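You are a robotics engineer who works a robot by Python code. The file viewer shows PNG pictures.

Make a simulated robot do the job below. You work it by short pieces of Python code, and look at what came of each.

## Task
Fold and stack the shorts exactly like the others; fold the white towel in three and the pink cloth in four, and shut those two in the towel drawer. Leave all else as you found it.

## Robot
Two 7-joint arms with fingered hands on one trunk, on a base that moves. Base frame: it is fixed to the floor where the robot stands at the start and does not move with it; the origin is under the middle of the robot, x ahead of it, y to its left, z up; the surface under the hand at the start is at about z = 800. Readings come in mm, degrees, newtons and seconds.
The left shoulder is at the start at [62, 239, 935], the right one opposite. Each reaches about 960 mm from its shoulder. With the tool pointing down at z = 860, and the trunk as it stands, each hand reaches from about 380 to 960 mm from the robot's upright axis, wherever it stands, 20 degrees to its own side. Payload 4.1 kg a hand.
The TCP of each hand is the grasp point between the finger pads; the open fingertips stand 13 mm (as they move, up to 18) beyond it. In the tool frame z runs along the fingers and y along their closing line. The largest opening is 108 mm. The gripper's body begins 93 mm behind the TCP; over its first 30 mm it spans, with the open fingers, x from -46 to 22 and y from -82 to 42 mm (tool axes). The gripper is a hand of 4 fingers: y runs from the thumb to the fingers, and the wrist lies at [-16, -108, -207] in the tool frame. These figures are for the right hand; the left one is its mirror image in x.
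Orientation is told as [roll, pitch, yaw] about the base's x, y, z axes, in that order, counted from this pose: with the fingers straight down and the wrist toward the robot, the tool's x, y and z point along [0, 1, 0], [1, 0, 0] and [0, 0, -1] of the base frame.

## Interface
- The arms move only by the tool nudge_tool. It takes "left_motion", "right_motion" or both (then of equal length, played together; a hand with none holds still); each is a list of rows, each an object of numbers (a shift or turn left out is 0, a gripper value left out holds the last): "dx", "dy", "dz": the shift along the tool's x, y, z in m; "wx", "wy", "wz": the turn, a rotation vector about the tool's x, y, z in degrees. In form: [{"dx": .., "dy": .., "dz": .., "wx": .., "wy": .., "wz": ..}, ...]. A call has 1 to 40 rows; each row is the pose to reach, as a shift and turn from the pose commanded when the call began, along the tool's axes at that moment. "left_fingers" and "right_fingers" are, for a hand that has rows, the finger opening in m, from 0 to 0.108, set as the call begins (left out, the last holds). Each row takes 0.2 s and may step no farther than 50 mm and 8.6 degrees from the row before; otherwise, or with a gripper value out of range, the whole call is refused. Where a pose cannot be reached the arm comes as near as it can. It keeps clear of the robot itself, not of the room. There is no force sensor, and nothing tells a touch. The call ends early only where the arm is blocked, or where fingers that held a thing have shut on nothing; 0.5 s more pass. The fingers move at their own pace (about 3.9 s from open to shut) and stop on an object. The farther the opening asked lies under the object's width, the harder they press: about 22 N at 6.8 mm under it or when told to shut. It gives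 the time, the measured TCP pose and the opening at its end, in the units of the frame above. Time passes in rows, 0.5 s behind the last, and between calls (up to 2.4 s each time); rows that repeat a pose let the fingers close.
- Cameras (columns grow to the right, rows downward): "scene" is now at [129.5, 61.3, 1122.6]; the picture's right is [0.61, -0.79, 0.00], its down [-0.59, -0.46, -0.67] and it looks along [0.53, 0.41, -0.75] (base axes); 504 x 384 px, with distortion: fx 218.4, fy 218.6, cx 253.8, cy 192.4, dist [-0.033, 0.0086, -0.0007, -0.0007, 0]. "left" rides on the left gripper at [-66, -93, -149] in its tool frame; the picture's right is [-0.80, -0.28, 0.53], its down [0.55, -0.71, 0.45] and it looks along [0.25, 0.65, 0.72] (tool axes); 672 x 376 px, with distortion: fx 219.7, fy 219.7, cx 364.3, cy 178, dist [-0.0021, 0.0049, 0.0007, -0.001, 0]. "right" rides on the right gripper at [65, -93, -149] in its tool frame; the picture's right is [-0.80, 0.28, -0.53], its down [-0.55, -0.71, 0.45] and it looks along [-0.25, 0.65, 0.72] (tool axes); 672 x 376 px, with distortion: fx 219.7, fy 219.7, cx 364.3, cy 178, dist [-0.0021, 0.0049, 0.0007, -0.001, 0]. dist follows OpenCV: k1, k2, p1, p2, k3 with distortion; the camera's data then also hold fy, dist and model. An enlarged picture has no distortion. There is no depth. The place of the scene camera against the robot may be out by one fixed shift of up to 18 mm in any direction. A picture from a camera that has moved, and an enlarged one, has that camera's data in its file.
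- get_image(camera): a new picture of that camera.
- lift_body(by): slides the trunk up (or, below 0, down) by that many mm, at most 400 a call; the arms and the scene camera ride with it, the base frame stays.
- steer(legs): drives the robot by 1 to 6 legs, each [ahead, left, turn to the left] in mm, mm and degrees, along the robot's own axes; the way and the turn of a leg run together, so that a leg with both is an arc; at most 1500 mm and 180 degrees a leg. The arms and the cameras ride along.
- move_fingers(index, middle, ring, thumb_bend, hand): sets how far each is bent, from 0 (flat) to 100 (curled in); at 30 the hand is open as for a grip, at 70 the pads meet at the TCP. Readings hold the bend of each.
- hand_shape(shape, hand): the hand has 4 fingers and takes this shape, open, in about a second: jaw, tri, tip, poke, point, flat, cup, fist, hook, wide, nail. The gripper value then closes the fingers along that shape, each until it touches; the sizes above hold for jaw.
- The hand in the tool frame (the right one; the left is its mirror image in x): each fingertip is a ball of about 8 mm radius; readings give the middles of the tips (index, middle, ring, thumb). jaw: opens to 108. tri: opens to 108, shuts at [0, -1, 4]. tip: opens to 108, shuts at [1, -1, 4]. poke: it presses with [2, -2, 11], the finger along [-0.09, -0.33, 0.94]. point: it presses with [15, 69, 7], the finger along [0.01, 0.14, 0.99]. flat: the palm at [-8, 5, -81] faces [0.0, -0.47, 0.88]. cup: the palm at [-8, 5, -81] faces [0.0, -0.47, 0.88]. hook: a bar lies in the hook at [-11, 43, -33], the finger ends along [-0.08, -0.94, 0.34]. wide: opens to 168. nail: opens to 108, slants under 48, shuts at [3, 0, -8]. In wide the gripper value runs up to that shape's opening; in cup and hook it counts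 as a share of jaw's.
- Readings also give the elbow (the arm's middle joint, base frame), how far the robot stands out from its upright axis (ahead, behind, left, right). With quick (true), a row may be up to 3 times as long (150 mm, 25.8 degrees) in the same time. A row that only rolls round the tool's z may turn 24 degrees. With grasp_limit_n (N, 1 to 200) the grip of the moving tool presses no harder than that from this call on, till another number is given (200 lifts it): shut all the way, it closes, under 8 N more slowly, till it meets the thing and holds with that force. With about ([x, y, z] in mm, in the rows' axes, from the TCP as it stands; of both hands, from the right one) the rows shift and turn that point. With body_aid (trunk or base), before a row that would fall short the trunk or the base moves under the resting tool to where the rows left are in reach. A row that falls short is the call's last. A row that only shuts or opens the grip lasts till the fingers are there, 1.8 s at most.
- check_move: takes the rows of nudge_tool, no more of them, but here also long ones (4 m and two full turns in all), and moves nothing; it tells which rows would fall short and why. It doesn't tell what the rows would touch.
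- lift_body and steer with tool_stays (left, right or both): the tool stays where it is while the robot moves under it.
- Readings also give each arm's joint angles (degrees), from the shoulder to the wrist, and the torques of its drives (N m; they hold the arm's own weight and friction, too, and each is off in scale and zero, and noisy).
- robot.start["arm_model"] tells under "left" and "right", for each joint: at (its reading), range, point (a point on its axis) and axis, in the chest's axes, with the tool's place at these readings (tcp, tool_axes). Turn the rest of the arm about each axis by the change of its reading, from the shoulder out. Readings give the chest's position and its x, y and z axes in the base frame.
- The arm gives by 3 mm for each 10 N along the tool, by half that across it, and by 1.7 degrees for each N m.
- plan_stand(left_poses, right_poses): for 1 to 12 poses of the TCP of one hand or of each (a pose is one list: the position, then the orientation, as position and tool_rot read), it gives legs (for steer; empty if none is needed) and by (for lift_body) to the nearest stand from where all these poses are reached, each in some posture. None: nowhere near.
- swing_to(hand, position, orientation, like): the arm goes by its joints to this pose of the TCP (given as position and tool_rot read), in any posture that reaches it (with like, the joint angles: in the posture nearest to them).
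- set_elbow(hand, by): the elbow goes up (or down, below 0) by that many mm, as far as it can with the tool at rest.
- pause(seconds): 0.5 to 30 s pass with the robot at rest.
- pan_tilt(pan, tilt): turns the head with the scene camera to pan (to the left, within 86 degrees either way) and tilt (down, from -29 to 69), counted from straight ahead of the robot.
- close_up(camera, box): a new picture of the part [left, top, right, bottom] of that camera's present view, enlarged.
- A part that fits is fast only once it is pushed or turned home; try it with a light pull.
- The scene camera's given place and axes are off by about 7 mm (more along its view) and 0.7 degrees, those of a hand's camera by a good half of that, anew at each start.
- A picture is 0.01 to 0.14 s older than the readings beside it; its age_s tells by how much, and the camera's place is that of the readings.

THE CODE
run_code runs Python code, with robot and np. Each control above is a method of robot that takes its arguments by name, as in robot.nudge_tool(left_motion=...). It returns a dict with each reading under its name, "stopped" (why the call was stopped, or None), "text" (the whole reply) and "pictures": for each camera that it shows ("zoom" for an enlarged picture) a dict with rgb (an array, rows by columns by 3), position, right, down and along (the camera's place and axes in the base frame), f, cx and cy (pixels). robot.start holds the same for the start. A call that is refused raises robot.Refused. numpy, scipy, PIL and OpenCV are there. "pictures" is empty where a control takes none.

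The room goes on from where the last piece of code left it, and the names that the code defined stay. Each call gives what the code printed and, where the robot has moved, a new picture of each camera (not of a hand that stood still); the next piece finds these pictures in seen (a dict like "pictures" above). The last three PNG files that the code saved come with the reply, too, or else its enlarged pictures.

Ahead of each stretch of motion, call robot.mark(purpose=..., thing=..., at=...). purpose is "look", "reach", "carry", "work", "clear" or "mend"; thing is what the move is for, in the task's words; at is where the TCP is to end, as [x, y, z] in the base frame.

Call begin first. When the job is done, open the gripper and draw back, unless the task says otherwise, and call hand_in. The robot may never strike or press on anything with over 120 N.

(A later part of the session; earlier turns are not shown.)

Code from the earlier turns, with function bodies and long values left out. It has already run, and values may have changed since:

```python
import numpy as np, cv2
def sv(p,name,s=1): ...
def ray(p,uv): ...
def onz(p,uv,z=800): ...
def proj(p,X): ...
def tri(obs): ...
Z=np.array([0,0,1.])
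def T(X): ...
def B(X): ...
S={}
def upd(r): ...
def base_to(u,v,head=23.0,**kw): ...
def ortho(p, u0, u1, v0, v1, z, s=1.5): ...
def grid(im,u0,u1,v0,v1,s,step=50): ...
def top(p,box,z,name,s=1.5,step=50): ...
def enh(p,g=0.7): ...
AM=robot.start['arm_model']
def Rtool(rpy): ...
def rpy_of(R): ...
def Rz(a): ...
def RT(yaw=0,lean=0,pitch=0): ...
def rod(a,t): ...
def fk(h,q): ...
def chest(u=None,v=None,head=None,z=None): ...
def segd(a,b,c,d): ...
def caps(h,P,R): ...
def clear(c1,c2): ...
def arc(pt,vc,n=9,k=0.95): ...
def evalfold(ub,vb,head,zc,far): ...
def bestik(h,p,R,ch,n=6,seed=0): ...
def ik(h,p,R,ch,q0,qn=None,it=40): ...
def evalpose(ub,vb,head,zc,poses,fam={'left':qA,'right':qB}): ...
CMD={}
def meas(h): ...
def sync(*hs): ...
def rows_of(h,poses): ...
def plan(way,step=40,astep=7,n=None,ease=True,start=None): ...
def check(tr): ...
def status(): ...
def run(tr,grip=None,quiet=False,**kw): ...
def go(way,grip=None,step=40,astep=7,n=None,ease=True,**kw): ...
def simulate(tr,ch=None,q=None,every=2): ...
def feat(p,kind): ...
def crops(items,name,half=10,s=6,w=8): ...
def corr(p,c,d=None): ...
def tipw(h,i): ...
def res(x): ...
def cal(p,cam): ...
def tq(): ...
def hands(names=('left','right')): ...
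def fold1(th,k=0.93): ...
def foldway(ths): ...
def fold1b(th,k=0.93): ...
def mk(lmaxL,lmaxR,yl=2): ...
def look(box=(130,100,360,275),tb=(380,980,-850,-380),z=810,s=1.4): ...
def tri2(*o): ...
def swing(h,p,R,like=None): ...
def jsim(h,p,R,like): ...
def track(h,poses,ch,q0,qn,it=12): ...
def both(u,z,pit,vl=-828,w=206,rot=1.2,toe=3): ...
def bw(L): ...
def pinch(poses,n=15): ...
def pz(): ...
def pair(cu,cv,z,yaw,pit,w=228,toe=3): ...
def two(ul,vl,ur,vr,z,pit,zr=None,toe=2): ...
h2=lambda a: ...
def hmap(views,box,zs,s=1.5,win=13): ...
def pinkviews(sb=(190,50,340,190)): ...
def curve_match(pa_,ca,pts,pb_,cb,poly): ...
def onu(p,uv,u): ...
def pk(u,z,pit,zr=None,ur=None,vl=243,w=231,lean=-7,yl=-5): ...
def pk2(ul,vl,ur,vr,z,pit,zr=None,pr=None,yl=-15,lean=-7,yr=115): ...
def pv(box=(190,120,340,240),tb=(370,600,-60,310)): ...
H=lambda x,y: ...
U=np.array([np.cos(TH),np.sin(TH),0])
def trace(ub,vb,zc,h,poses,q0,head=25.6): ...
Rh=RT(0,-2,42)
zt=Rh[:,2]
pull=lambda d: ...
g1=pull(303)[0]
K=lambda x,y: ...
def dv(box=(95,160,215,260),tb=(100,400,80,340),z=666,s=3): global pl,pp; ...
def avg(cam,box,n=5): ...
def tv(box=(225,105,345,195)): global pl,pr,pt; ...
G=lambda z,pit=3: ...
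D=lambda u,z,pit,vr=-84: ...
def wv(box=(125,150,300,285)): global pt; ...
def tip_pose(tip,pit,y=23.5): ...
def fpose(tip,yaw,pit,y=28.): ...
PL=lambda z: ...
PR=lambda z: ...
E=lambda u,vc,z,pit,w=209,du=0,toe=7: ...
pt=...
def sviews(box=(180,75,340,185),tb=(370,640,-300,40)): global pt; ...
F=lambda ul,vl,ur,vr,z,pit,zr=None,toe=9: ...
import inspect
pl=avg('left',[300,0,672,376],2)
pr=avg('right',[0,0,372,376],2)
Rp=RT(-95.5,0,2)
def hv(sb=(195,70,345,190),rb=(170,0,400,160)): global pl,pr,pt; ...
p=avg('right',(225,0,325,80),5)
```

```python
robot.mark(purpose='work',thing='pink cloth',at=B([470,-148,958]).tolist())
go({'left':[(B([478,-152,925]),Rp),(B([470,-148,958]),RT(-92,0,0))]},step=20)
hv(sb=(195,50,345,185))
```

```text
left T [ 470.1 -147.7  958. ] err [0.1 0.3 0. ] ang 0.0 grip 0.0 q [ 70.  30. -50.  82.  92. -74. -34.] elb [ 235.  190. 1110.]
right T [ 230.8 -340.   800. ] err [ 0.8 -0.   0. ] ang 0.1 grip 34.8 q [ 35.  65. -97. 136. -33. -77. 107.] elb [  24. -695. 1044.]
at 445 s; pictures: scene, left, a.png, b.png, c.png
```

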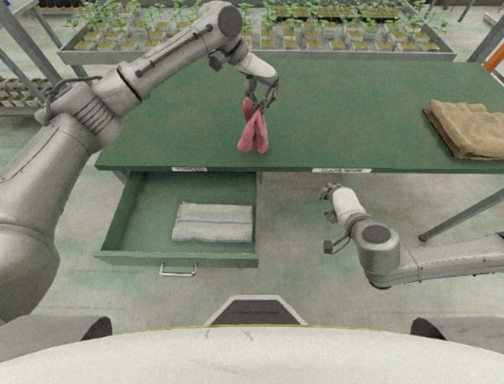

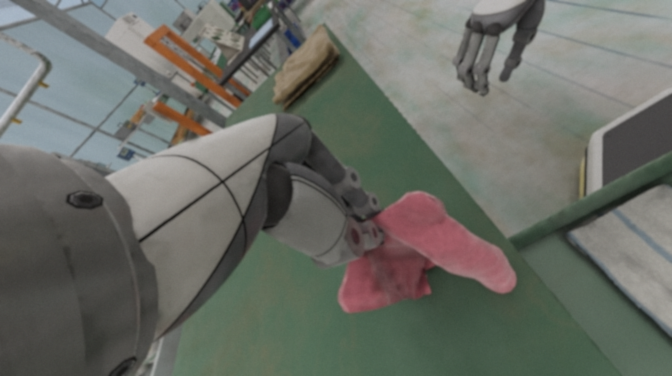

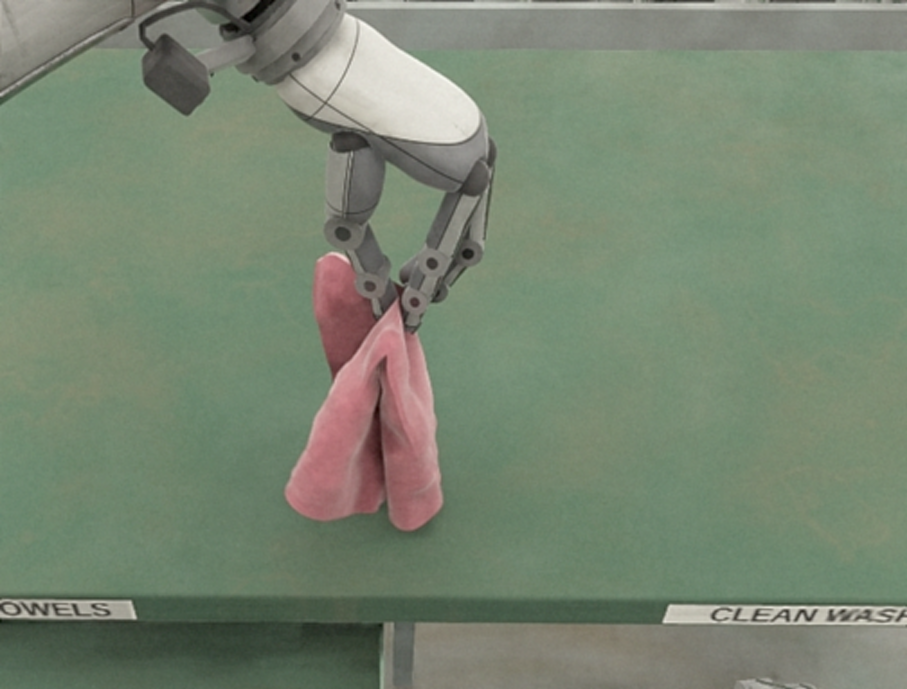

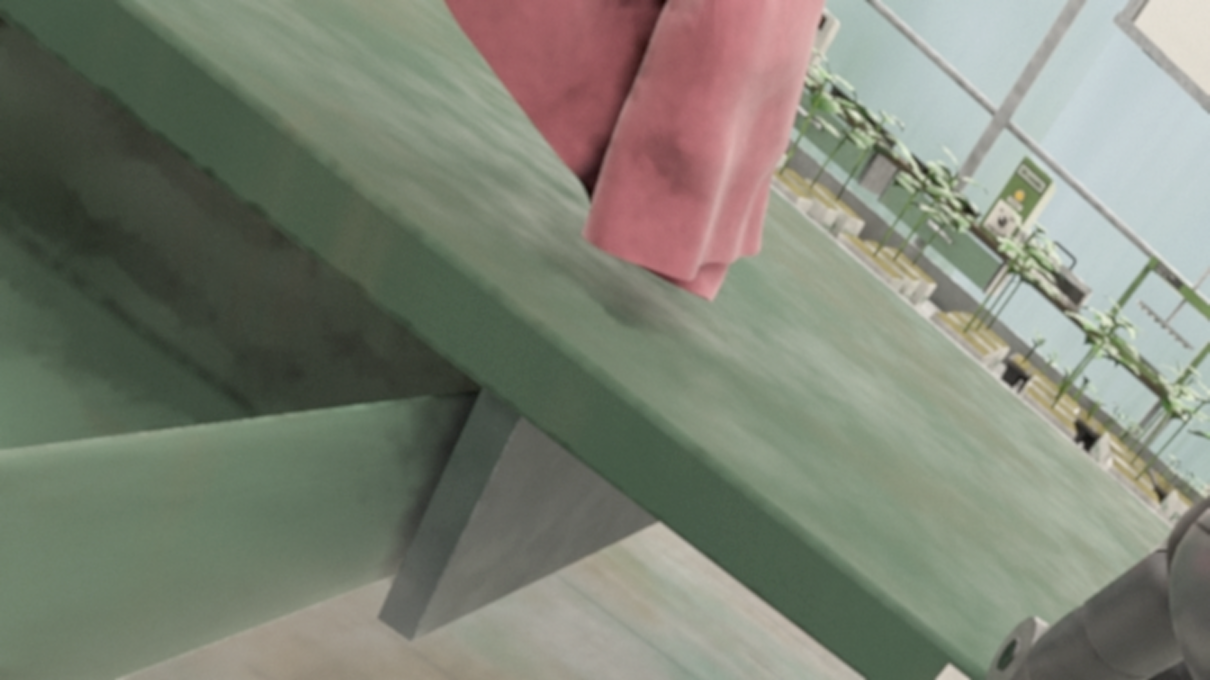

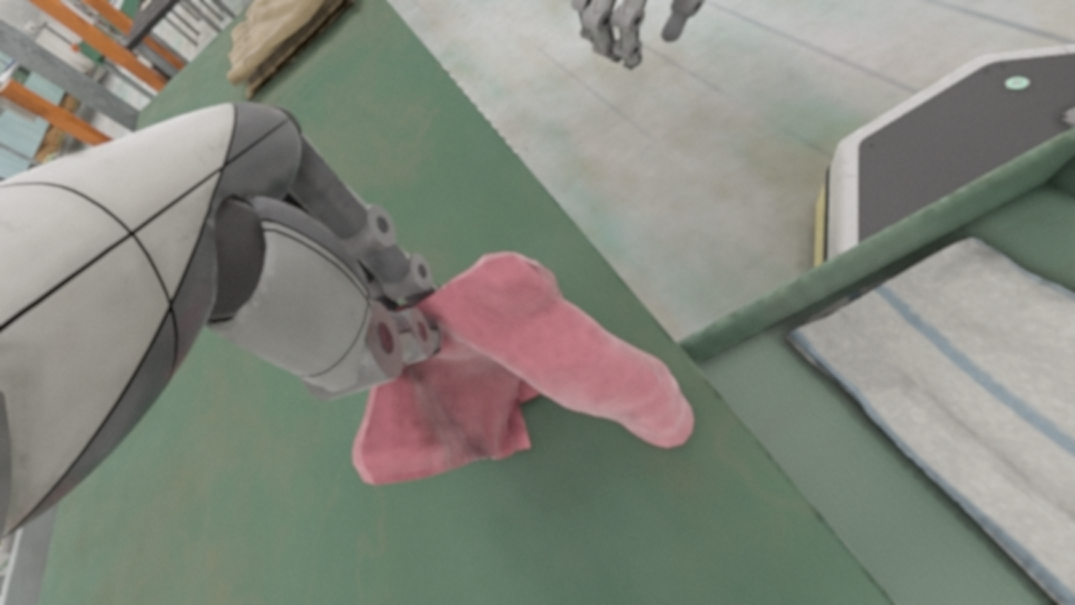

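```python
print(S['chest position'],S['robot x, y, heading'])
ch=chest();q0=S['left_joint angles']
print('shoulder',T(ik('left',*CMD['left'],ch,q0)[2][0]), 'chest',T(ch[0]))
print(np.array(AM['left']['range']))
V=240
def lay(V=240):
    return [(B([400,-20,945]),RT(-62,0,-8)),(B([290,150,930]),RT(-25,0,-16)),(B([160,V-10,922]),RT(-5,0,-22)),(B([62,V,912]),RT(0,0,-22)),(B([72,V,874]),RT(0,0,-24)),
            (B([135,V,850]),RT(0,0,-30)),(B([185,V,805]),RT(0,0,-32)),(B([213,V,750]),RT(0,0,-28)),(B([245,V,712]),RT(0,0,-23)),(B([281,V,690]),RT(0,0,-18))]
tr=plan({'left':lay()},step=35)
r=robot.check_move(left_motion=rows_of('left',tr['left'][:40]));print(r['text'][:900])
cu,cv,cz=T(ch[0])
for du in (0,-60,-100,-140):
    c=chest(cu+du,cv,S['robot x, y, heading'][2],cz);q=np.array(q0);out=[]
    for p,R in lay():
        q,e,pts=ik('left',p,R,c,q);out.append((round(e,1),q.round().astype(int).tolist()))
    print(du);[print('  ',o) for o in out]
```

```text
[-131.5, -216.5, 1182.3] [-135.3, -219.0, 26.0]
shoulder [-145.7   25.4 1183.1] chest [-212.1 -138.4 1182.3]
[[ -66.  170.]
 [ -23.  147.]
 [-147.  147.]
 [   2.  144.]
 [-164.  164.]
 [-115.  115.]
 [-172.  172.]]
left hand would fall short: row 20, 21, 22, 23, 24, 25, 26, 27, 28, 29, 30, 31, 32, 33, 34, 35, 36, 37, 38, 39, 40 (row 20: the arm would meet the robot's body; short by 8.0 mm and 0.0 degrees; no clear posture reaches the last pose from here; with body_aid the robot looks for a place from which the rows are in reach)
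left fingertips at the last pose, as now bent (base frame): [[-568.0, -937.0, -71.0], [-551.0, -928.0, -71.0], [-535.0, -920.0, -67.0], [-566.0, -922.0, -70.0]]
Traceback (most recent call last):
  File "code180", line 11, in <module>
    cu,cv,cz=T(ch[0])
             ~^^^^^^^
  File "code4", line 5, in T
    X=np.array(X,float); return np.stack([X@U,X@V,X@Z],-1)
                                              ~^~
ValueError: matmul: Input operand 1 does not have enough dimensions (has 0, gufunc core with signature (n?,k),(k,m?)->(n?,m?) requires 1)
at 446 s; pictures: scene
```

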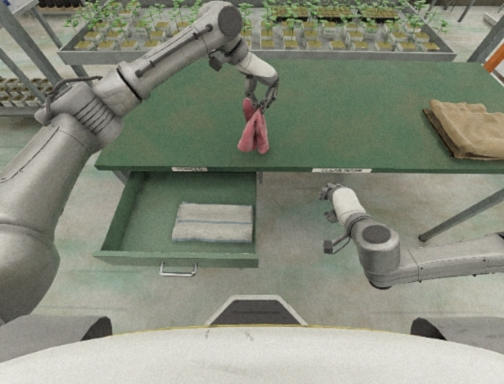

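```python
V=np.cross(Z,U);print(U,V,Z,T(CMD['left'][0]),T(g1))
def lay(v=240):
    return [(B([400,-20,945]),RT(-62,0,-8)),(B([290,150,930]),RT(-25,0,-16)),(B([160,v-10,922]),RT(-5,0,-22)),(B([62,v,912]),RT(0,0,-22)),(B([72,v,874]),RT(0,0,-24)),
            (B([135,v,850]),RT(0,0,-30)),(B([185,v,805]),RT(0,0,-32)),(B([213,v,750]),RT(0,0,-28)),(B([245,v,712]),RT(0,0,-23)),(B([281,v,690]),RT(0,0,-18))]
tr=plan({'left':lay()},step=35)
r=robot.check_move(left_motion=rows_of('left',tr['left'][:40]));print(len(tr['left']),r['text'][:900])
cu,cv,cz=T(ch[0])
for du in (0,-60,-100,-140):
    c=chest(cu+du,cv,S['robot x, y, heading'][2],cz);q=np.array(q0);out=[]
    for p,R in lay():
        q,e,pts=ik('left',p,R,c,q);out.append((round(float(e),1),q.round().astype(int).tolist()))
    print(du);[print('  ',o) for o in out]
```

```text
[0.9 0.4 0. ] [-0.4  0.9  0. ] [0. 0. 1.] [ 470. -148.  958.] [ 46.5  86.8 704. ]
29 left hand would fall short: row 15, 16, 17, 18, 19, 20, 21 (row 15: joint 4, 6 at its end (1 is at the shoulder); short by 24.0 mm and 3.0 degrees; another posture of the arm reaches the last pose; with body_aid the robot looks for a place from which the rows are in reach)
left fingertips at the last pose, as now bent (base frame): [[153.0, 330.0, 686.0], [144.0, 347.0, 686.0], [139.0, 364.0, 690.0], [139.0, 333.0, 691.0]]
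0
   (0.0, [57, 48, -48, 112, 74, -76, 6])
   (0.0, [38, 73, -40, 134, 67, -79, 40])
   (63.9, [20, 103, -38, 142, 67, -61, 61])
   (206.2, [18, 132, -63, 142, 41, -34, 78])
   (147.0, [9, 118, -55, 142, 40, -44, 78])
   (23.6, [23, 96, -53, 142, 62, -64, 64])
   (0.0, [28, 84, -56, 133, 62, -69, 59])
   (0.0, [25, 78, -58, 126, 53, -65, 59])
   (0.0, [24, 72, -59, 119, 45, -60, 59])
   (0.0, [23, 68, -59, 113, 39, -56, 59])
-60
   (0.0, [62, 44, -50, 99, 77, -74, -2])
   (0.0, [46, 68, -45, 123, 69, -78, 35])
   (0.0, [30, 91, -40, 140, 71, -71, 56])
   (114.2, [17, 114, -47, 142, 58, -50, 70])
   (67.1, [15, 103, -46, 142, 56, -58, 68])
   (0.0, [28, 87, -49, 136, 67, -72, 59])
   (0.0, [32, 77, -53, 123, 66, -74, 54])
   (0.0, [30, 71, -56, 116, 57, -68, 53])
   (0.0, [29, 66, -57, 109, 50, -63, 52])
   (0.0, [29, 62, -58, 103, 45, -58, 52])
-100
   (0.0, [66, 41, -51, 88, 80, -73, -8])
   (0.0, [50, 65, -47, 115, 70, -78, 31])
   (0.0, [36, 86, -44, 134, 72, -74, 53])
   (55.0, [22, 103, -43, 142, 64, -60, 66])
   (15.0, [21, 95, -45, 142, 61, -65, 64])
   (0.0, [32, 82, -49, 129, 69, -75, 56])
   (0.0, [36, 73, -53, 116, 68, -76, 50])
   (0.0, [34, 67, -56, 109, 60, -70, 49])
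   (0.0, [33, 63, -57, 102, 53, -63, 48])
   (0.0, [33, 58, -58, 95, 48, -58, 47])
-140
   (0.0, [69, 37, -52, 76, 82, -72, -15])
   (0.0, [54, 61, -49, 107, 71, -77, 27])
   (0.0, [41, 81, -46, 127, 72, -76, 50])
   (2.0, [29, 96, -45, 142, 67, -66, 62])
   (0.0, [28, 90, -47, 138, 64, -68, 61])
   (0.0, [38, 78, -51, 122, 71, -76, 53])
   (0.0, [41, 69, -56, 109, 70, -76, 47])
   (0.0, [39, 64, -58, 101, 63, -70, 46])
   (0.0, [38, 59, -59, 94, 56, -63, 45])
   (0.0, [39, 55, -60, 87, 52, -57, 44])
at 446 s; pictures: scene
```

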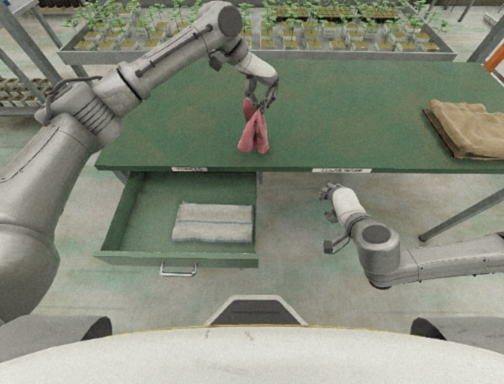

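```python
def lay(v=240):
    return [(B([405,-20,948]),RT(-62,0,-12)),(B([300,145,935]),RT(-26,0,-26)),(B([185,v-12,925]),RT(-6,0,-40)),(B([95,v,915]),RT(0,0,-52)),(B([100,v,872]),RT(0,0,-49)),
            (B([145,v,845]),RT(0,0,-42)),(B([187,v,803]),RT(0,0,-34)),(B([213,v,750]),RT(0,0,-28)),(B([245,v,712]),RT(0,0,-23)),(B([281,v,690]),RT(0,0,-18))]
tr=plan({'left':lay()},step=35)
r=robot.check_move(left_motion=rows_of('left',tr['left'][:40]));print(len(tr['left']),r['text'][:900])
q=np.array(q0)
for p,R in lay():
    q,e,pts=ik('left',p,R,ch,q);print(round(float(e),1),q.round(),T(pts[3]).round(),T(pts[5]).round())
```

```text
28 every row is in reach
left fingertips at the last pose, as now bent (base frame): [[153.0, 330.0, 686.0], [144.0, 347.0, 686.0], [139.0, 364.0, 690.0], [139.0, 333.0, 691.0]]
0.0 [ 61.  47. -50. 110.  76. -78.   6.] [ 181.  306. 1101.] [ 390.   43. 1173.]
0.0 [ 51.  71. -50. 127.  77. -84.  39.] [  74.  420. 1148.] [ 301.  162. 1168.]
0.0 [ 44.  89. -51. 136.  89. -83.  52.] [ -18.  464. 1210.] [ 237.  239. 1153.]
0.0 [ 40.  96. -53. 141.  96. -82.  55.] [ -55.  471. 1235.] [ 191.  256. 1128.]
0.0 [ 35.  93. -55. 140.  87. -78.  57.] [ -53.  473. 1211.] [ 185.  256. 1089.]
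0.0 [ 34.  89. -56. 136.  78. -75.  57.] [ -41.  471. 1185.] [ 203.  256. 1071.]
0.0 [ 30.  84. -57. 132.  65. -70.  58.] [ -33.  467. 1149.] [ 213.  256. 1035.]
0.0 [ 26.  78. -59. 126.  53. -64.  60.] [ -32.  460. 1107.] [215. 256. 983.]
0.0 [ 24.  73. -60. 119.  45. -60.  60.] [ -26.  449. 1073.] [226. 256. 945.]
0.0 [ 24.  68. -60. 113.  39. -56.  60.] [ -19.  437. 1048.] [242. 256. 920.]
at 446 s; pictures: scene
```

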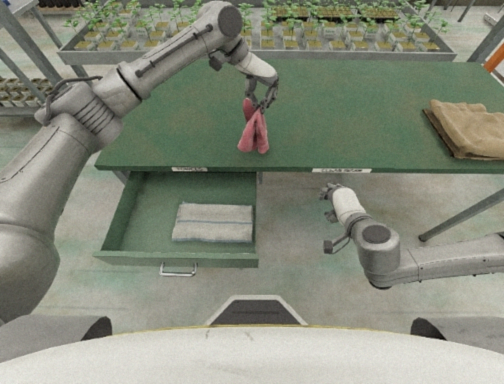

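```python
robot.mark(purpose='carry',thing='pink cloth',at=B([100,240,915]).tolist())
L=lay()[:3]+[(B([100,240,915]),RT(0,0,-50))]
tr=plan({'left':L},step=33,astep=6)
r=check(tr)
if 'every row' in r['text']: run(tr)
def bv(sb=(40,150,200,290),lb=(250,80,620,376)):
    global pt,pl
    pt=avg('scene',sb,3);sv(enh(pt,.8),'a.png',1.8)
    pl=avg('left',lb,3);sv(enh(pl,.8),'b.png',1.6)
bv()
```

```text
check: every row is in reach
left fingertips at the last pose, as now bent (base frame): [[-12.0, 251.0, 912.0], [-21.0, 268.0, 912.0], [-25.0, 286.0, 914.0], [-23.0, 256.0, 922.0]]
left T [100.2 241.6 915.5] err [0.2 1.6 0.5] ang 0.3 grip 0.0 q [ 38.  96. -51. 142.  96. -82.  56.] elb [ -60.  474. 1234.]
right T [ 231.  -338.9  799.6] err [ 1.   1.1 -0.4] ang 0.2 grip 34.8 q [ 35.  65. -96. 136. -32. -77. 107.] elb [  25. -695. 1043.]
at 451 s; pictures: scene, left, a.png, b.png
```

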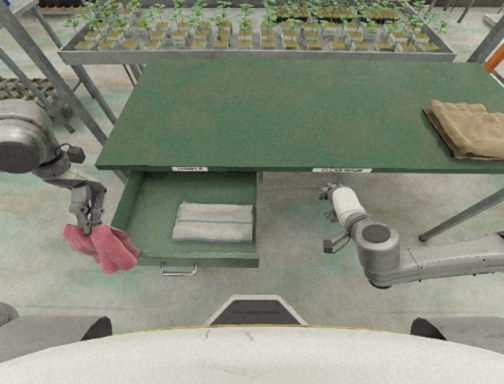

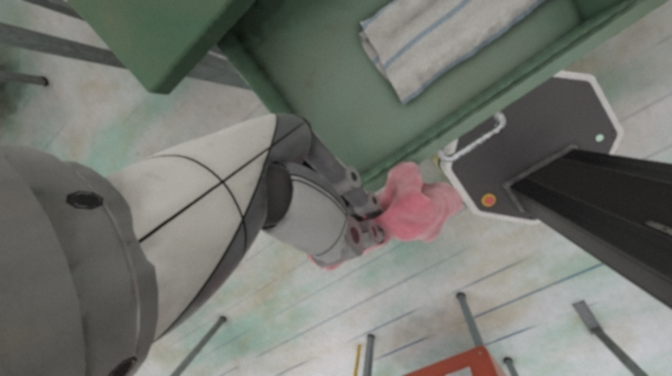

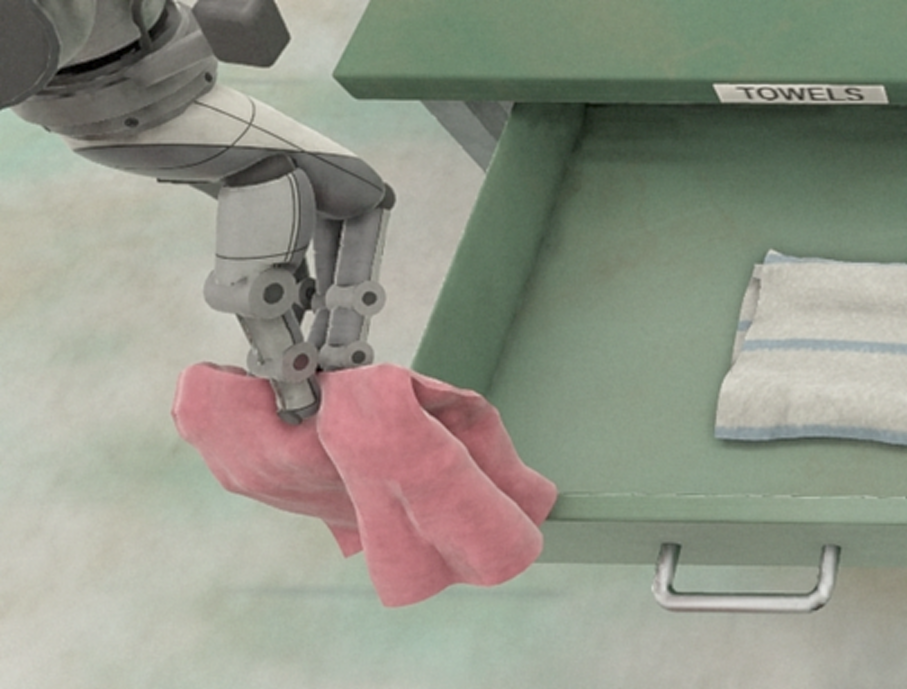

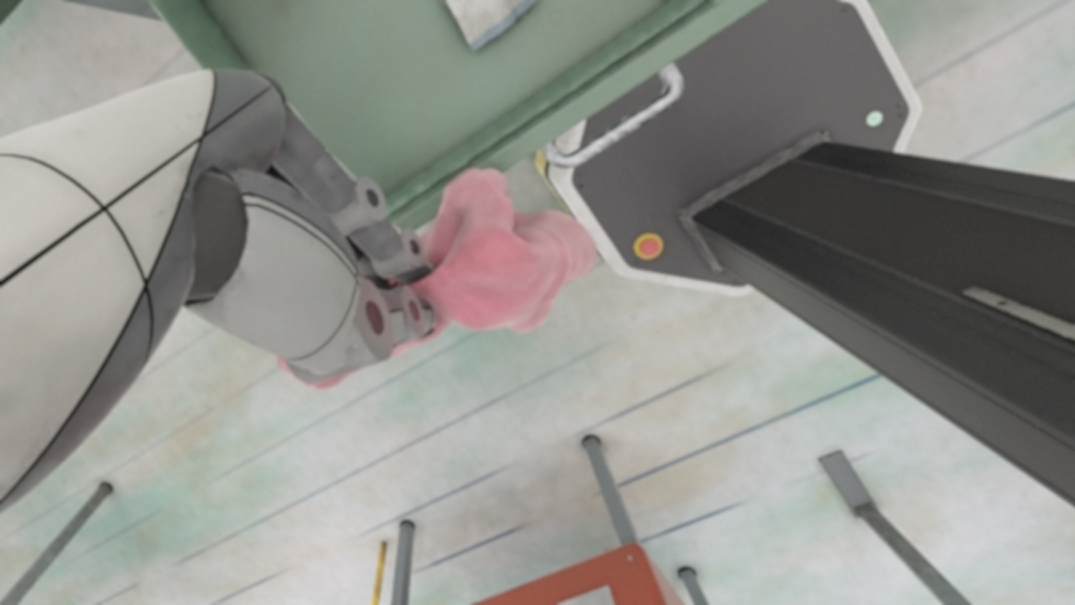

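```python
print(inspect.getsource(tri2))
S1=cal(pt,'scene');L1=cal(pl,'left')
for n,a,b in [('far right',(555,492),(478,170)),('near right',(540,548),(597,240)),('flute',(385,605),(525,332)),('left wing',(180,390),(300,375)),('right wing top',(410,370),(505,240))]:
    print(n,tri2(S1,np.array(a)/1.8,L1,np.array(b)/1.6))
p=avg('scene',(55,205,150,285),4);sv(enh(p,.9),'a.png',2.2)
p=avg('left',(290,140,490,280),4);sv(enh(p,1.1),'b.png',1.6)
```

```text
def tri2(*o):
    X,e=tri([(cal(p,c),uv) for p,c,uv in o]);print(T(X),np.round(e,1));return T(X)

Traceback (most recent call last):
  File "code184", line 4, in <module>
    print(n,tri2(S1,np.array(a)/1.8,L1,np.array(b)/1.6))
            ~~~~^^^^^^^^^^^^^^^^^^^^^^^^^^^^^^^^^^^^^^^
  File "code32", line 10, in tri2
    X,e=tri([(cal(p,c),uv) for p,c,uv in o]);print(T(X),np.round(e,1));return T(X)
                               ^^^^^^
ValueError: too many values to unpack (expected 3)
at 451 s; pictures: none, as the robot has not moved
```

```python
for n,a,b in [('far right',(555,492),(478,170)),('near right',(540,548),(597,240)),('flute',(385,605),(525,332)),('left wing',(180,390),(300,375)),('right wing top',(410,370),(505,240))]:
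    print(n,end=' ');tri2((pt,'scene',np.array(a)/1.8),(pl,'left',np.array(b)/1.6))
p=avg('scene',(55,205,150,285),4);sv(enh(p,.9),'a.png',2.2)
p=avg('left',(290,140,490,280),4);sv(enh(p,1.1),'b.png',1.6)
```

```text
far right [ 92.1 198.6 763.6] [0.5 0.5]
near right [ 39.4 160.4 837.8] [3. 3.]
flute [ 11.9 224.4 840.6] [0.9 0.9]
left wing [ 90.7 303.8 918. ] [0.3 0.3]
right wing top [ 98.2 194.4 927. ] [0.5 0.5]
at 452 s; pictures: a.png, b.png
```

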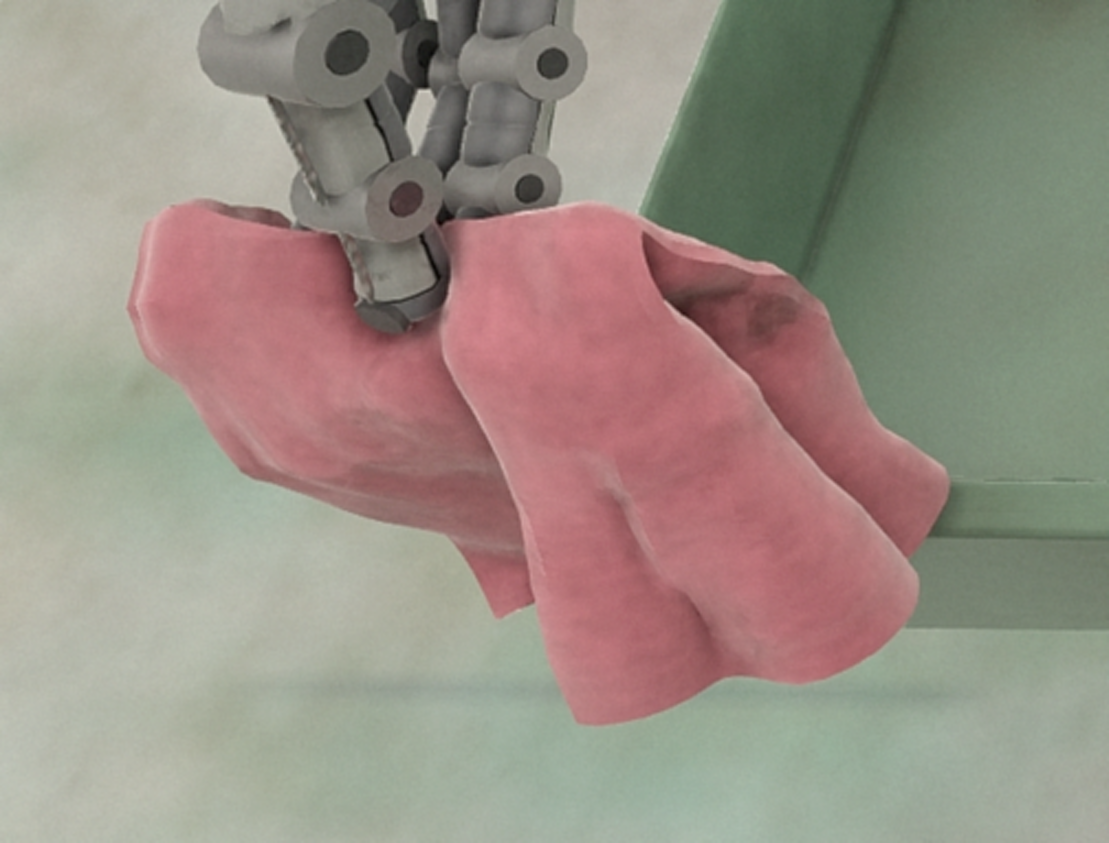

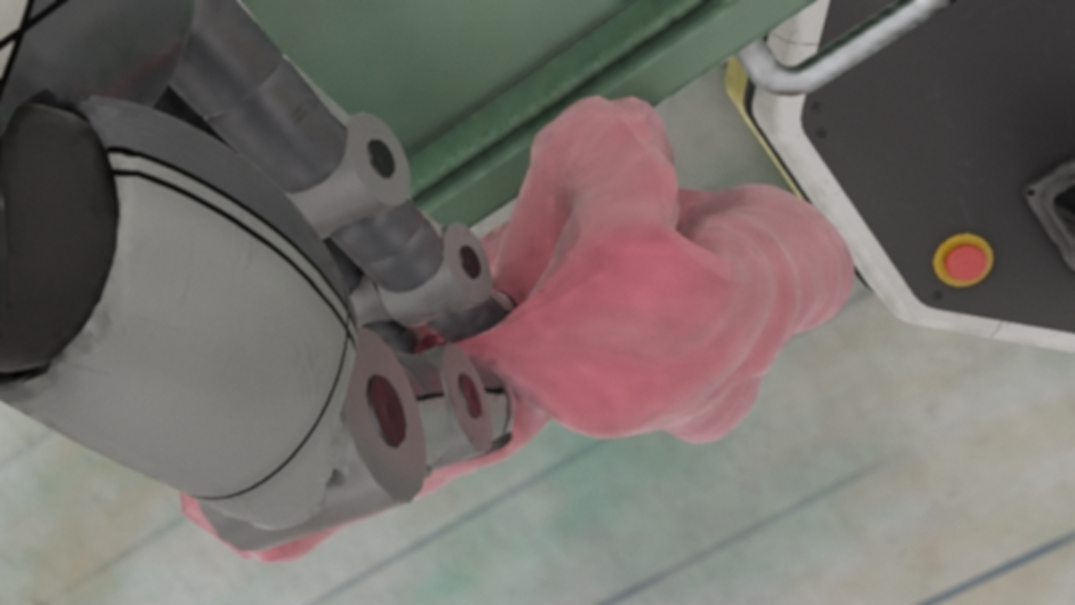

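```python
v=238
L=[(B([86,v,903]),RT(0,0,-56)),(B([84,v,878]),RT(0,0,-55)),(B([110,v,860]),RT(0,0,-49)),(B([148,v,838]),RT(0,0,-41)),(B([183,v,803]),RT(0,0,-33))]
tr=plan({'left':L},step=20,astep=5)
r=check(tr)
if 'every row' in r['text']:
    robot.mark(purpose='carry',thing='pink cloth',at=B([281,v,690]).tolist())
    run(tr);bv()
```

```text
check: every row is in reach
left fingertips at the last pose, as now bent (base frame): [[65.0, 286.0, 799.0], [56.0, 303.0, 799.0], [51.0, 320.0, 802.0], [53.0, 289.0, 806.0]]
left T [183.3 239.1 802.8] err [ 0.3  1.1 -0.2] ang 0.3 grip 0.0 q [ 30.  84. -57. 133.  63. -69.  60.] elb [ -39.  471. 1150.]
right T [ 230.7 -339.   799.7] err [ 0.7  1.  -0.3] ang 0.2 grip 34.8 q [ 35.  65. -96. 136. -32. -77. 107.] elb [  25. -695. 1043.]
at 455 s; pictures: scene, left, a.png, b.png
```

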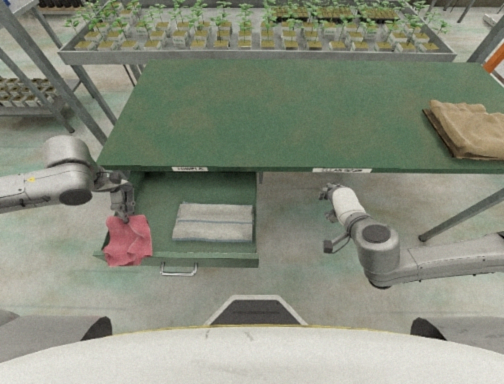

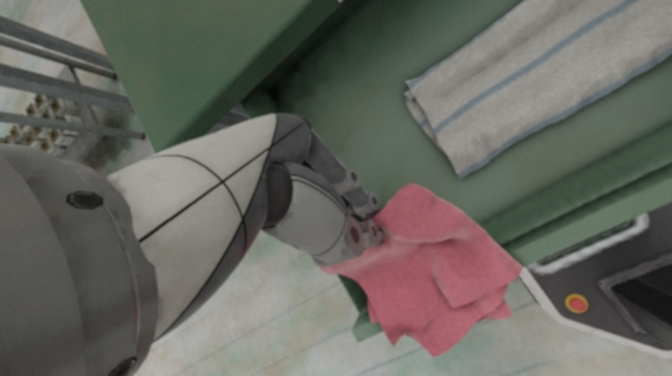

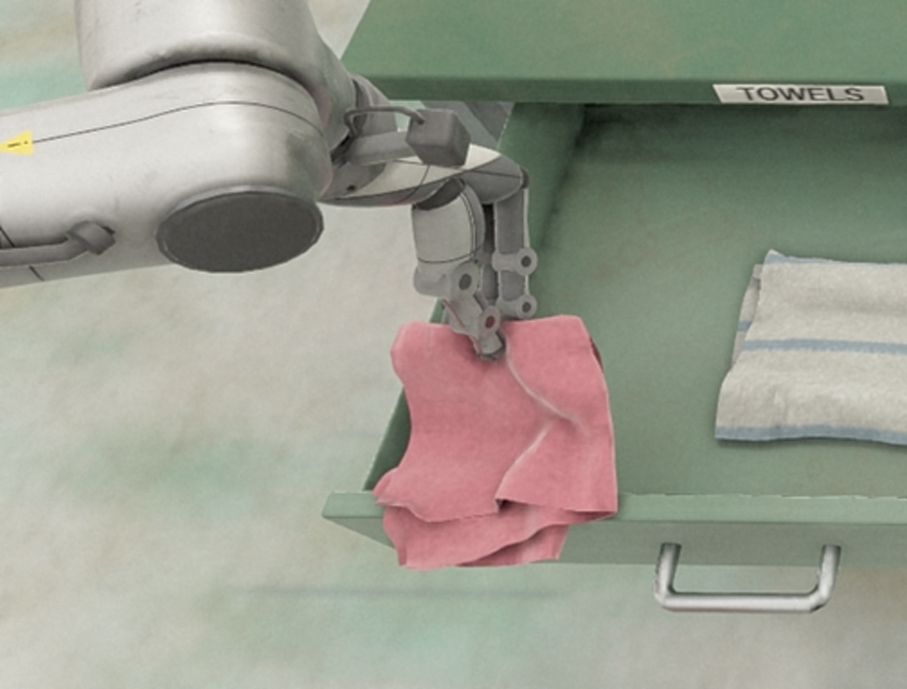

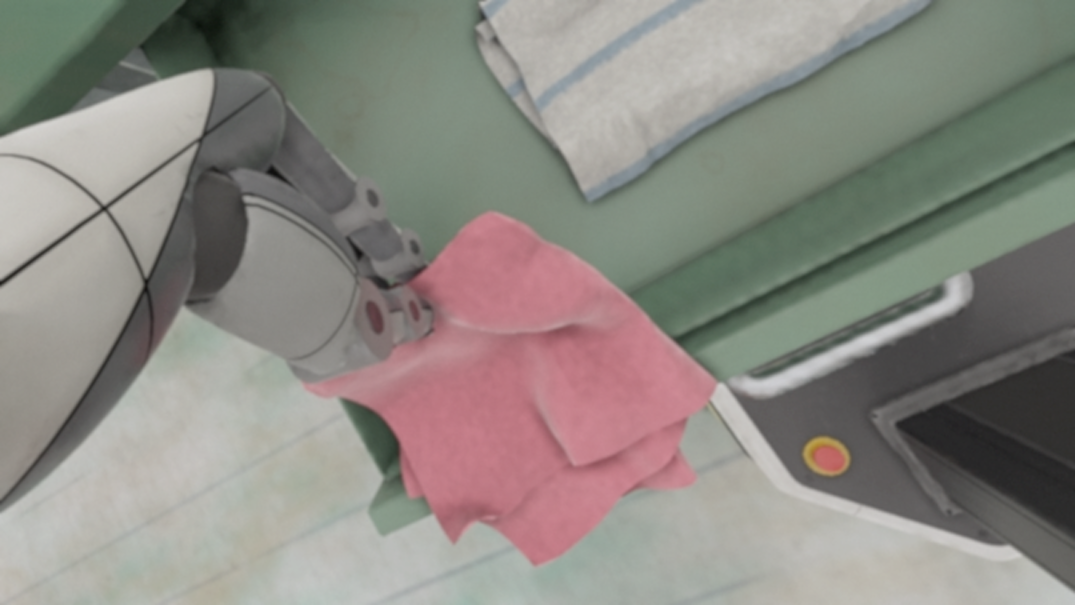

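```python
for n,a,b in [('right near corner',(616,515),(718,385)),('left near corner top',(373,492),(455,543)),('right crease',(578,317),(490,212)),('left crease',(395,335),(305,388)),('2nd layer corner',(402,567),(537,566)),('lower right',(557,558),(695,482))]:
    print(n,end=' ');tri2((pt,'scene',np.array(a)/1.8),(pl,'left',np.array(b)/1.6))
top(cal(pt,'scene'),(20,260,120,380),775,'c.png',3,20)
```

```text
right near corner [ 79.  158.  764.9] [1. 1.]
left near corner top [ 80.9 282.2 795.2] [1.5 1.5]
right crease [187.3 193.3 804.9] [2. 2.]
left crease [168.5 294.3 813.5] [0.1 0.1]
2nd layer corner [ 45.9 265.7 772.5] [1.6 1.6]
lower right [ 52.3 185.6 768.4] [1.4 1.4]
at 455 s; pictures: c.png
```

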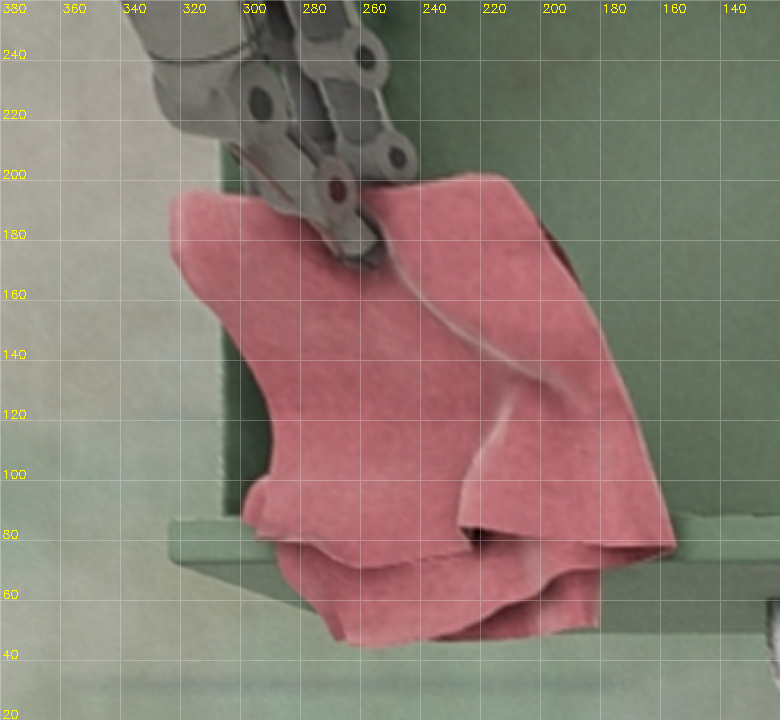

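```python
v=246
L=[(B([207,243,760]),RT(0,0,-30)),(B([228,v,722]),RT(0,0,-26)),(B([254,v,699]),RT(0,0,-22)),(B([281,v,690]),RT(0,0,-18))]
tr=plan({'left':L},step=18,astep=5)
r=check(tr)
if 'every row' in r['text']:
    robot.mark(purpose='carry',thing='pink cloth',at=B([281,v,690]).tolist())
    run(tr);bv(sb=(95,170,205,265),lb=(280,120,600,376));top(cal(pt,'scene'),(90,340,120,350),668,'c.png',3,20)
```

```text
check: every row is in reach
left fingertips at the last pose, as now bent (base frame): [[151.0, 336.0, 686.0], [142.0, 352.0, 686.0], [136.0, 370.0, 690.0], [137.0, 338.0, 690.0]]
left T [281.2 247.3 689.7] err [ 0.2  1.3 -0.3] ang 0.3 grip 0.0 q [ 24.  69. -59. 113.  40. -56.  58.] elb [ -24.  442. 1047.]
right T [ 230.8 -339.   799.6] err [ 0.8  1.  -0.4] ang 0.2 grip 34.8 q [ 35.  65. -96. 136. -32. -77. 107.] elb [  25. -695. 1043.]
at 457 s; pictures: scene, left, a.png, b.png, c.png
```

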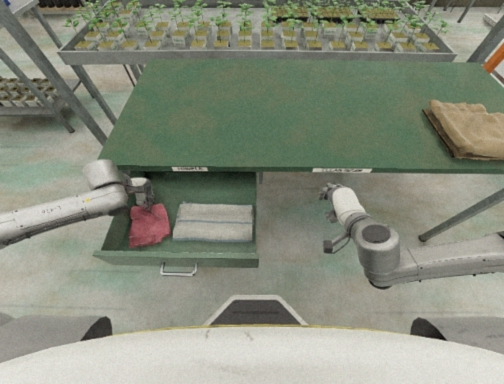

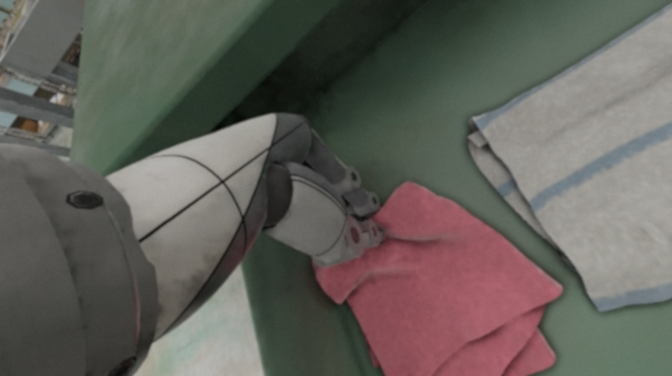

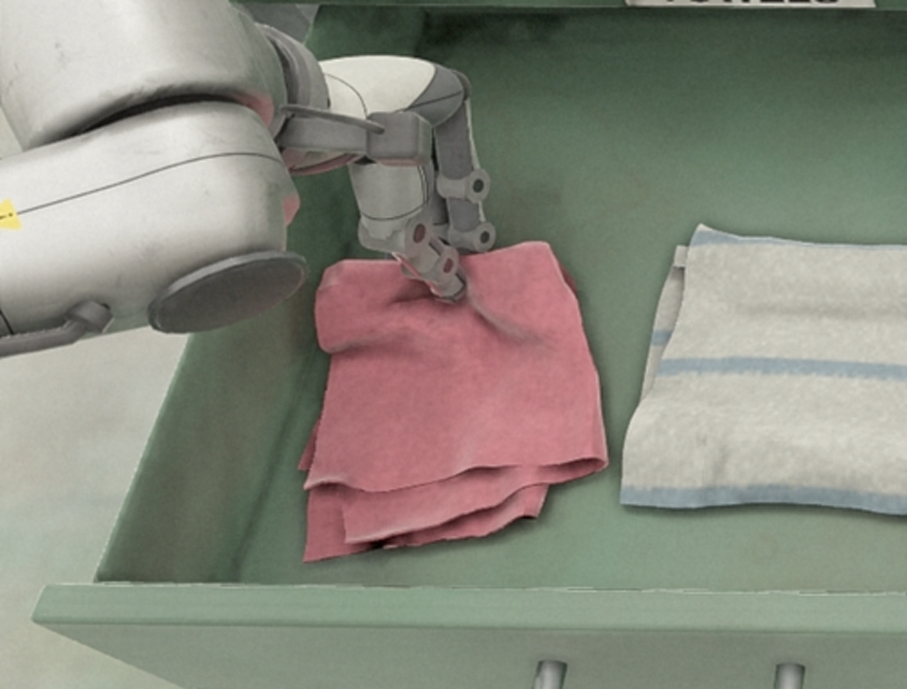

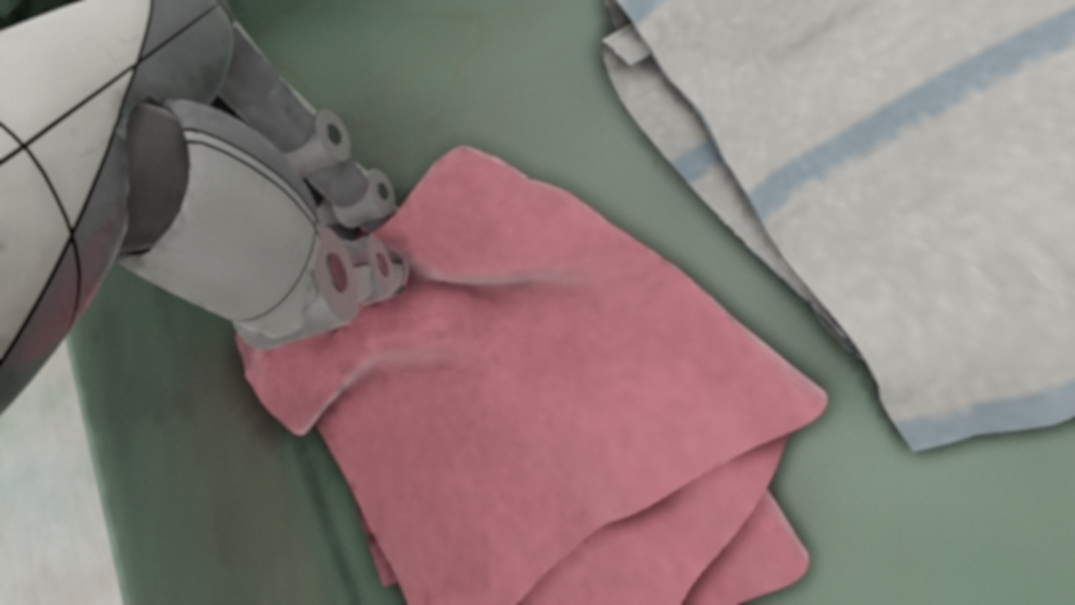

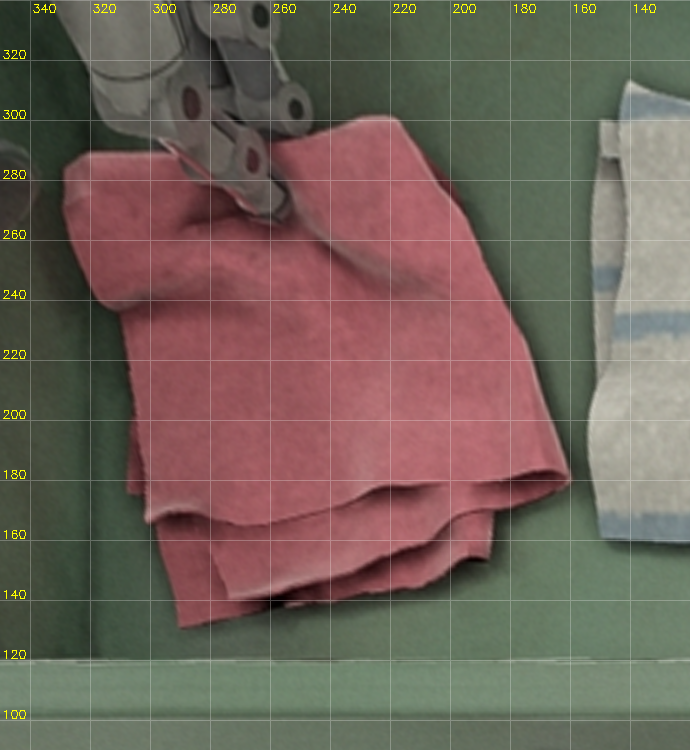

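```python
rows=[(281,689,-17),(281,688,-15),(282,688,-13),(286,689,-9),(293,691,-5),(300,694,0),(305,702,5),(305,720,9),(297,748,12),(281,782,15),(267,812,18),(262,824,19)]
tr={'left':[(B([u_,v,z_]),RT(0,0,p_)) for u_,z_,p_ in rows]}
r=check(tr)
if 'every row' in r['text']:
    robot.mark(purpose='clear',thing='pink cloth',at=B([262,v,824]).tolist())
    run(tr,{'left':32});bv(sb=(110,180,200,260),lb=(330,180,600,376));top(cal(pt,'scene'),(90,340,120,350),668,'c.png',3,20)
```

```text
check: every row is in reach
left fingertips at the last pose, as now bent (base frame): [[136.0, 329.0, 820.0], [127.0, 345.0, 820.0], [119.0, 362.0, 824.0], [122.0, 331.0, 817.0]]
left T [261.9 247.  823.6] err [-0.1  1.  -0.4] ang 0.2 grip 31.3 q [-10.  75. -33. 130. -13. -44.  84.] elb [-167.  467. 1063.]
right T [ 231.  -338.9  799.5] err [ 1.   1.1 -0.5] ang 0.2 grip 34.8 q [ 35.  65. -96. 136. -32. -77. 107.] elb [  25. -695. 1043.]
at 460 s; pictures: scene, left, a.png, b.png, c.png
```

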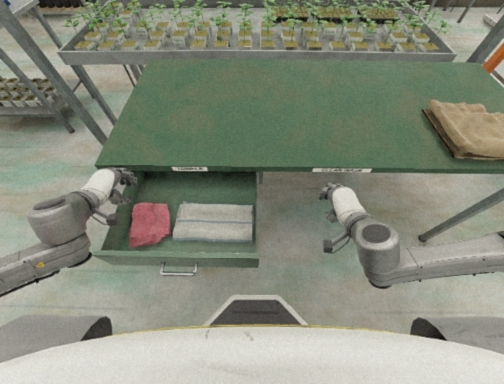

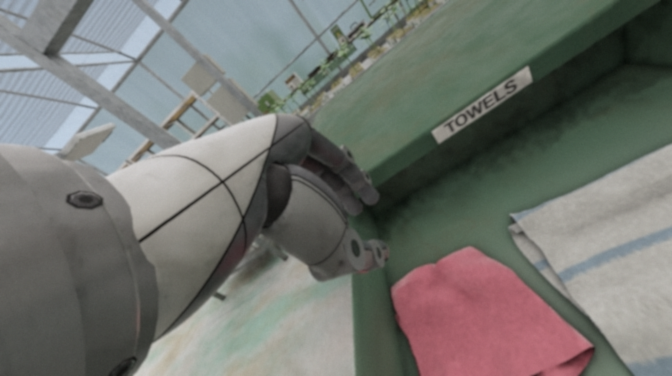

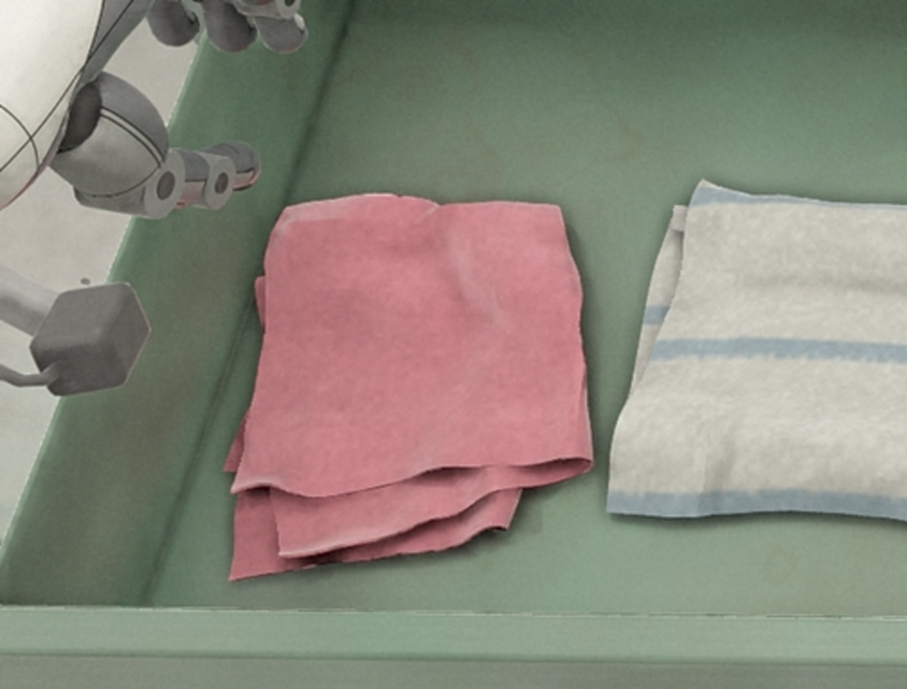

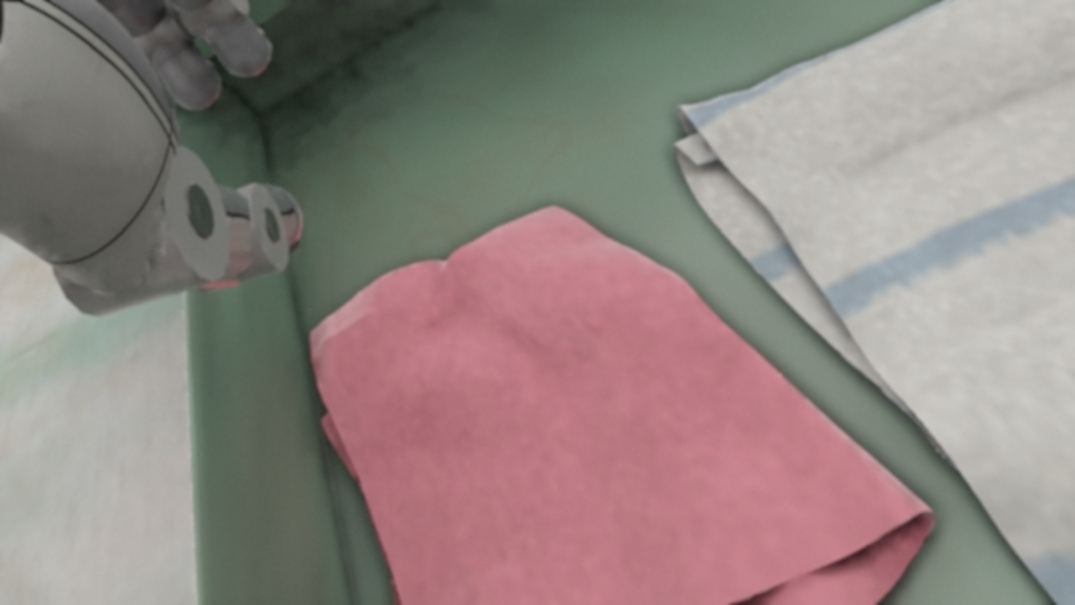

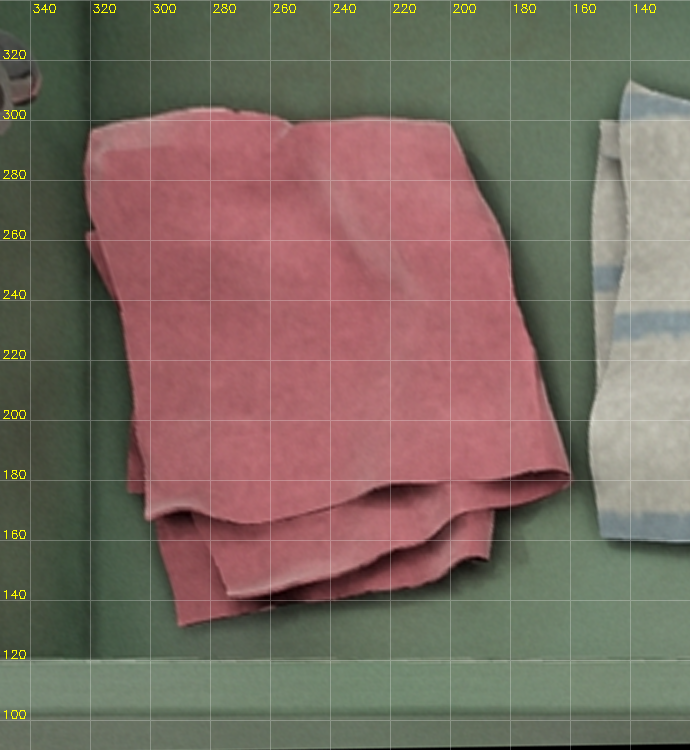

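```python
import cv2
p=avg('scene',(90,165,275,285),4);sv(enh(p,.85),'a.png',2.2)
o=ortho(cal(pt,'scene'),90,340,120,350,670,3).astype(int)
m=((o[...,0]-o[...,1])>25).astype(np.uint8)
cs,_=cv2.findContours(m,cv2.RETR_EXTERNAL,cv2.CHAIN_APPROX_NONE);c=max(cs,key=cv2.contourArea)
rr=cv2.minAreaRect(c);print('area share',cv2.contourArea(c)/9/276**2,'rect',np.array(rr[1])/3,'fill',cv2.contourArea(c)/(rr[1][0]*rr[1][1]))
top(cal(p,'scene'),(0,120,0,200),711,'b.png',4,20)
Lh=[(B([165,165,830]),RT(0,-1,37)),(B([40,102,797]),RT(0,-2,49)),(g1-zt*38,Rh),(g1,Rh)]
tr=plan({'left':Lh},step=35)
r=check(tr)
for p_,R_ in tr['left']: print(T(p_))
```

```text
area share 0.2711257847324325 rect [169.1 145.7] fill 0.8381594949335943
check: every row is in reach
left fingertips at the last pose, as now bent (base frame): [[27.0, 100.0, 717.0], [19.0, 116.0, 716.0], [9.0, 132.0, 719.0], [-11.0, 94.0, 685.0]]
[250.2 234.2 826. ]
[225.9 211.9 828.6]
[200.8 191.2 829.7]
[175.1 172.  830. ]
[147.7 154.4 829.2]
[115.2 137.8 824.9]
[ 82.4 122.9 817.3]
[ 54.9 110.2 806.9]
[ 37.6 100.3 794. ]
[ 25.9  91.8 763.7]
[ 21.2  88.1 730.4]
[ 35.4  86.9 711.9]
[ 46.5  86.8 704. ]
at 460 s; pictures: scene, a.png, b.png
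```

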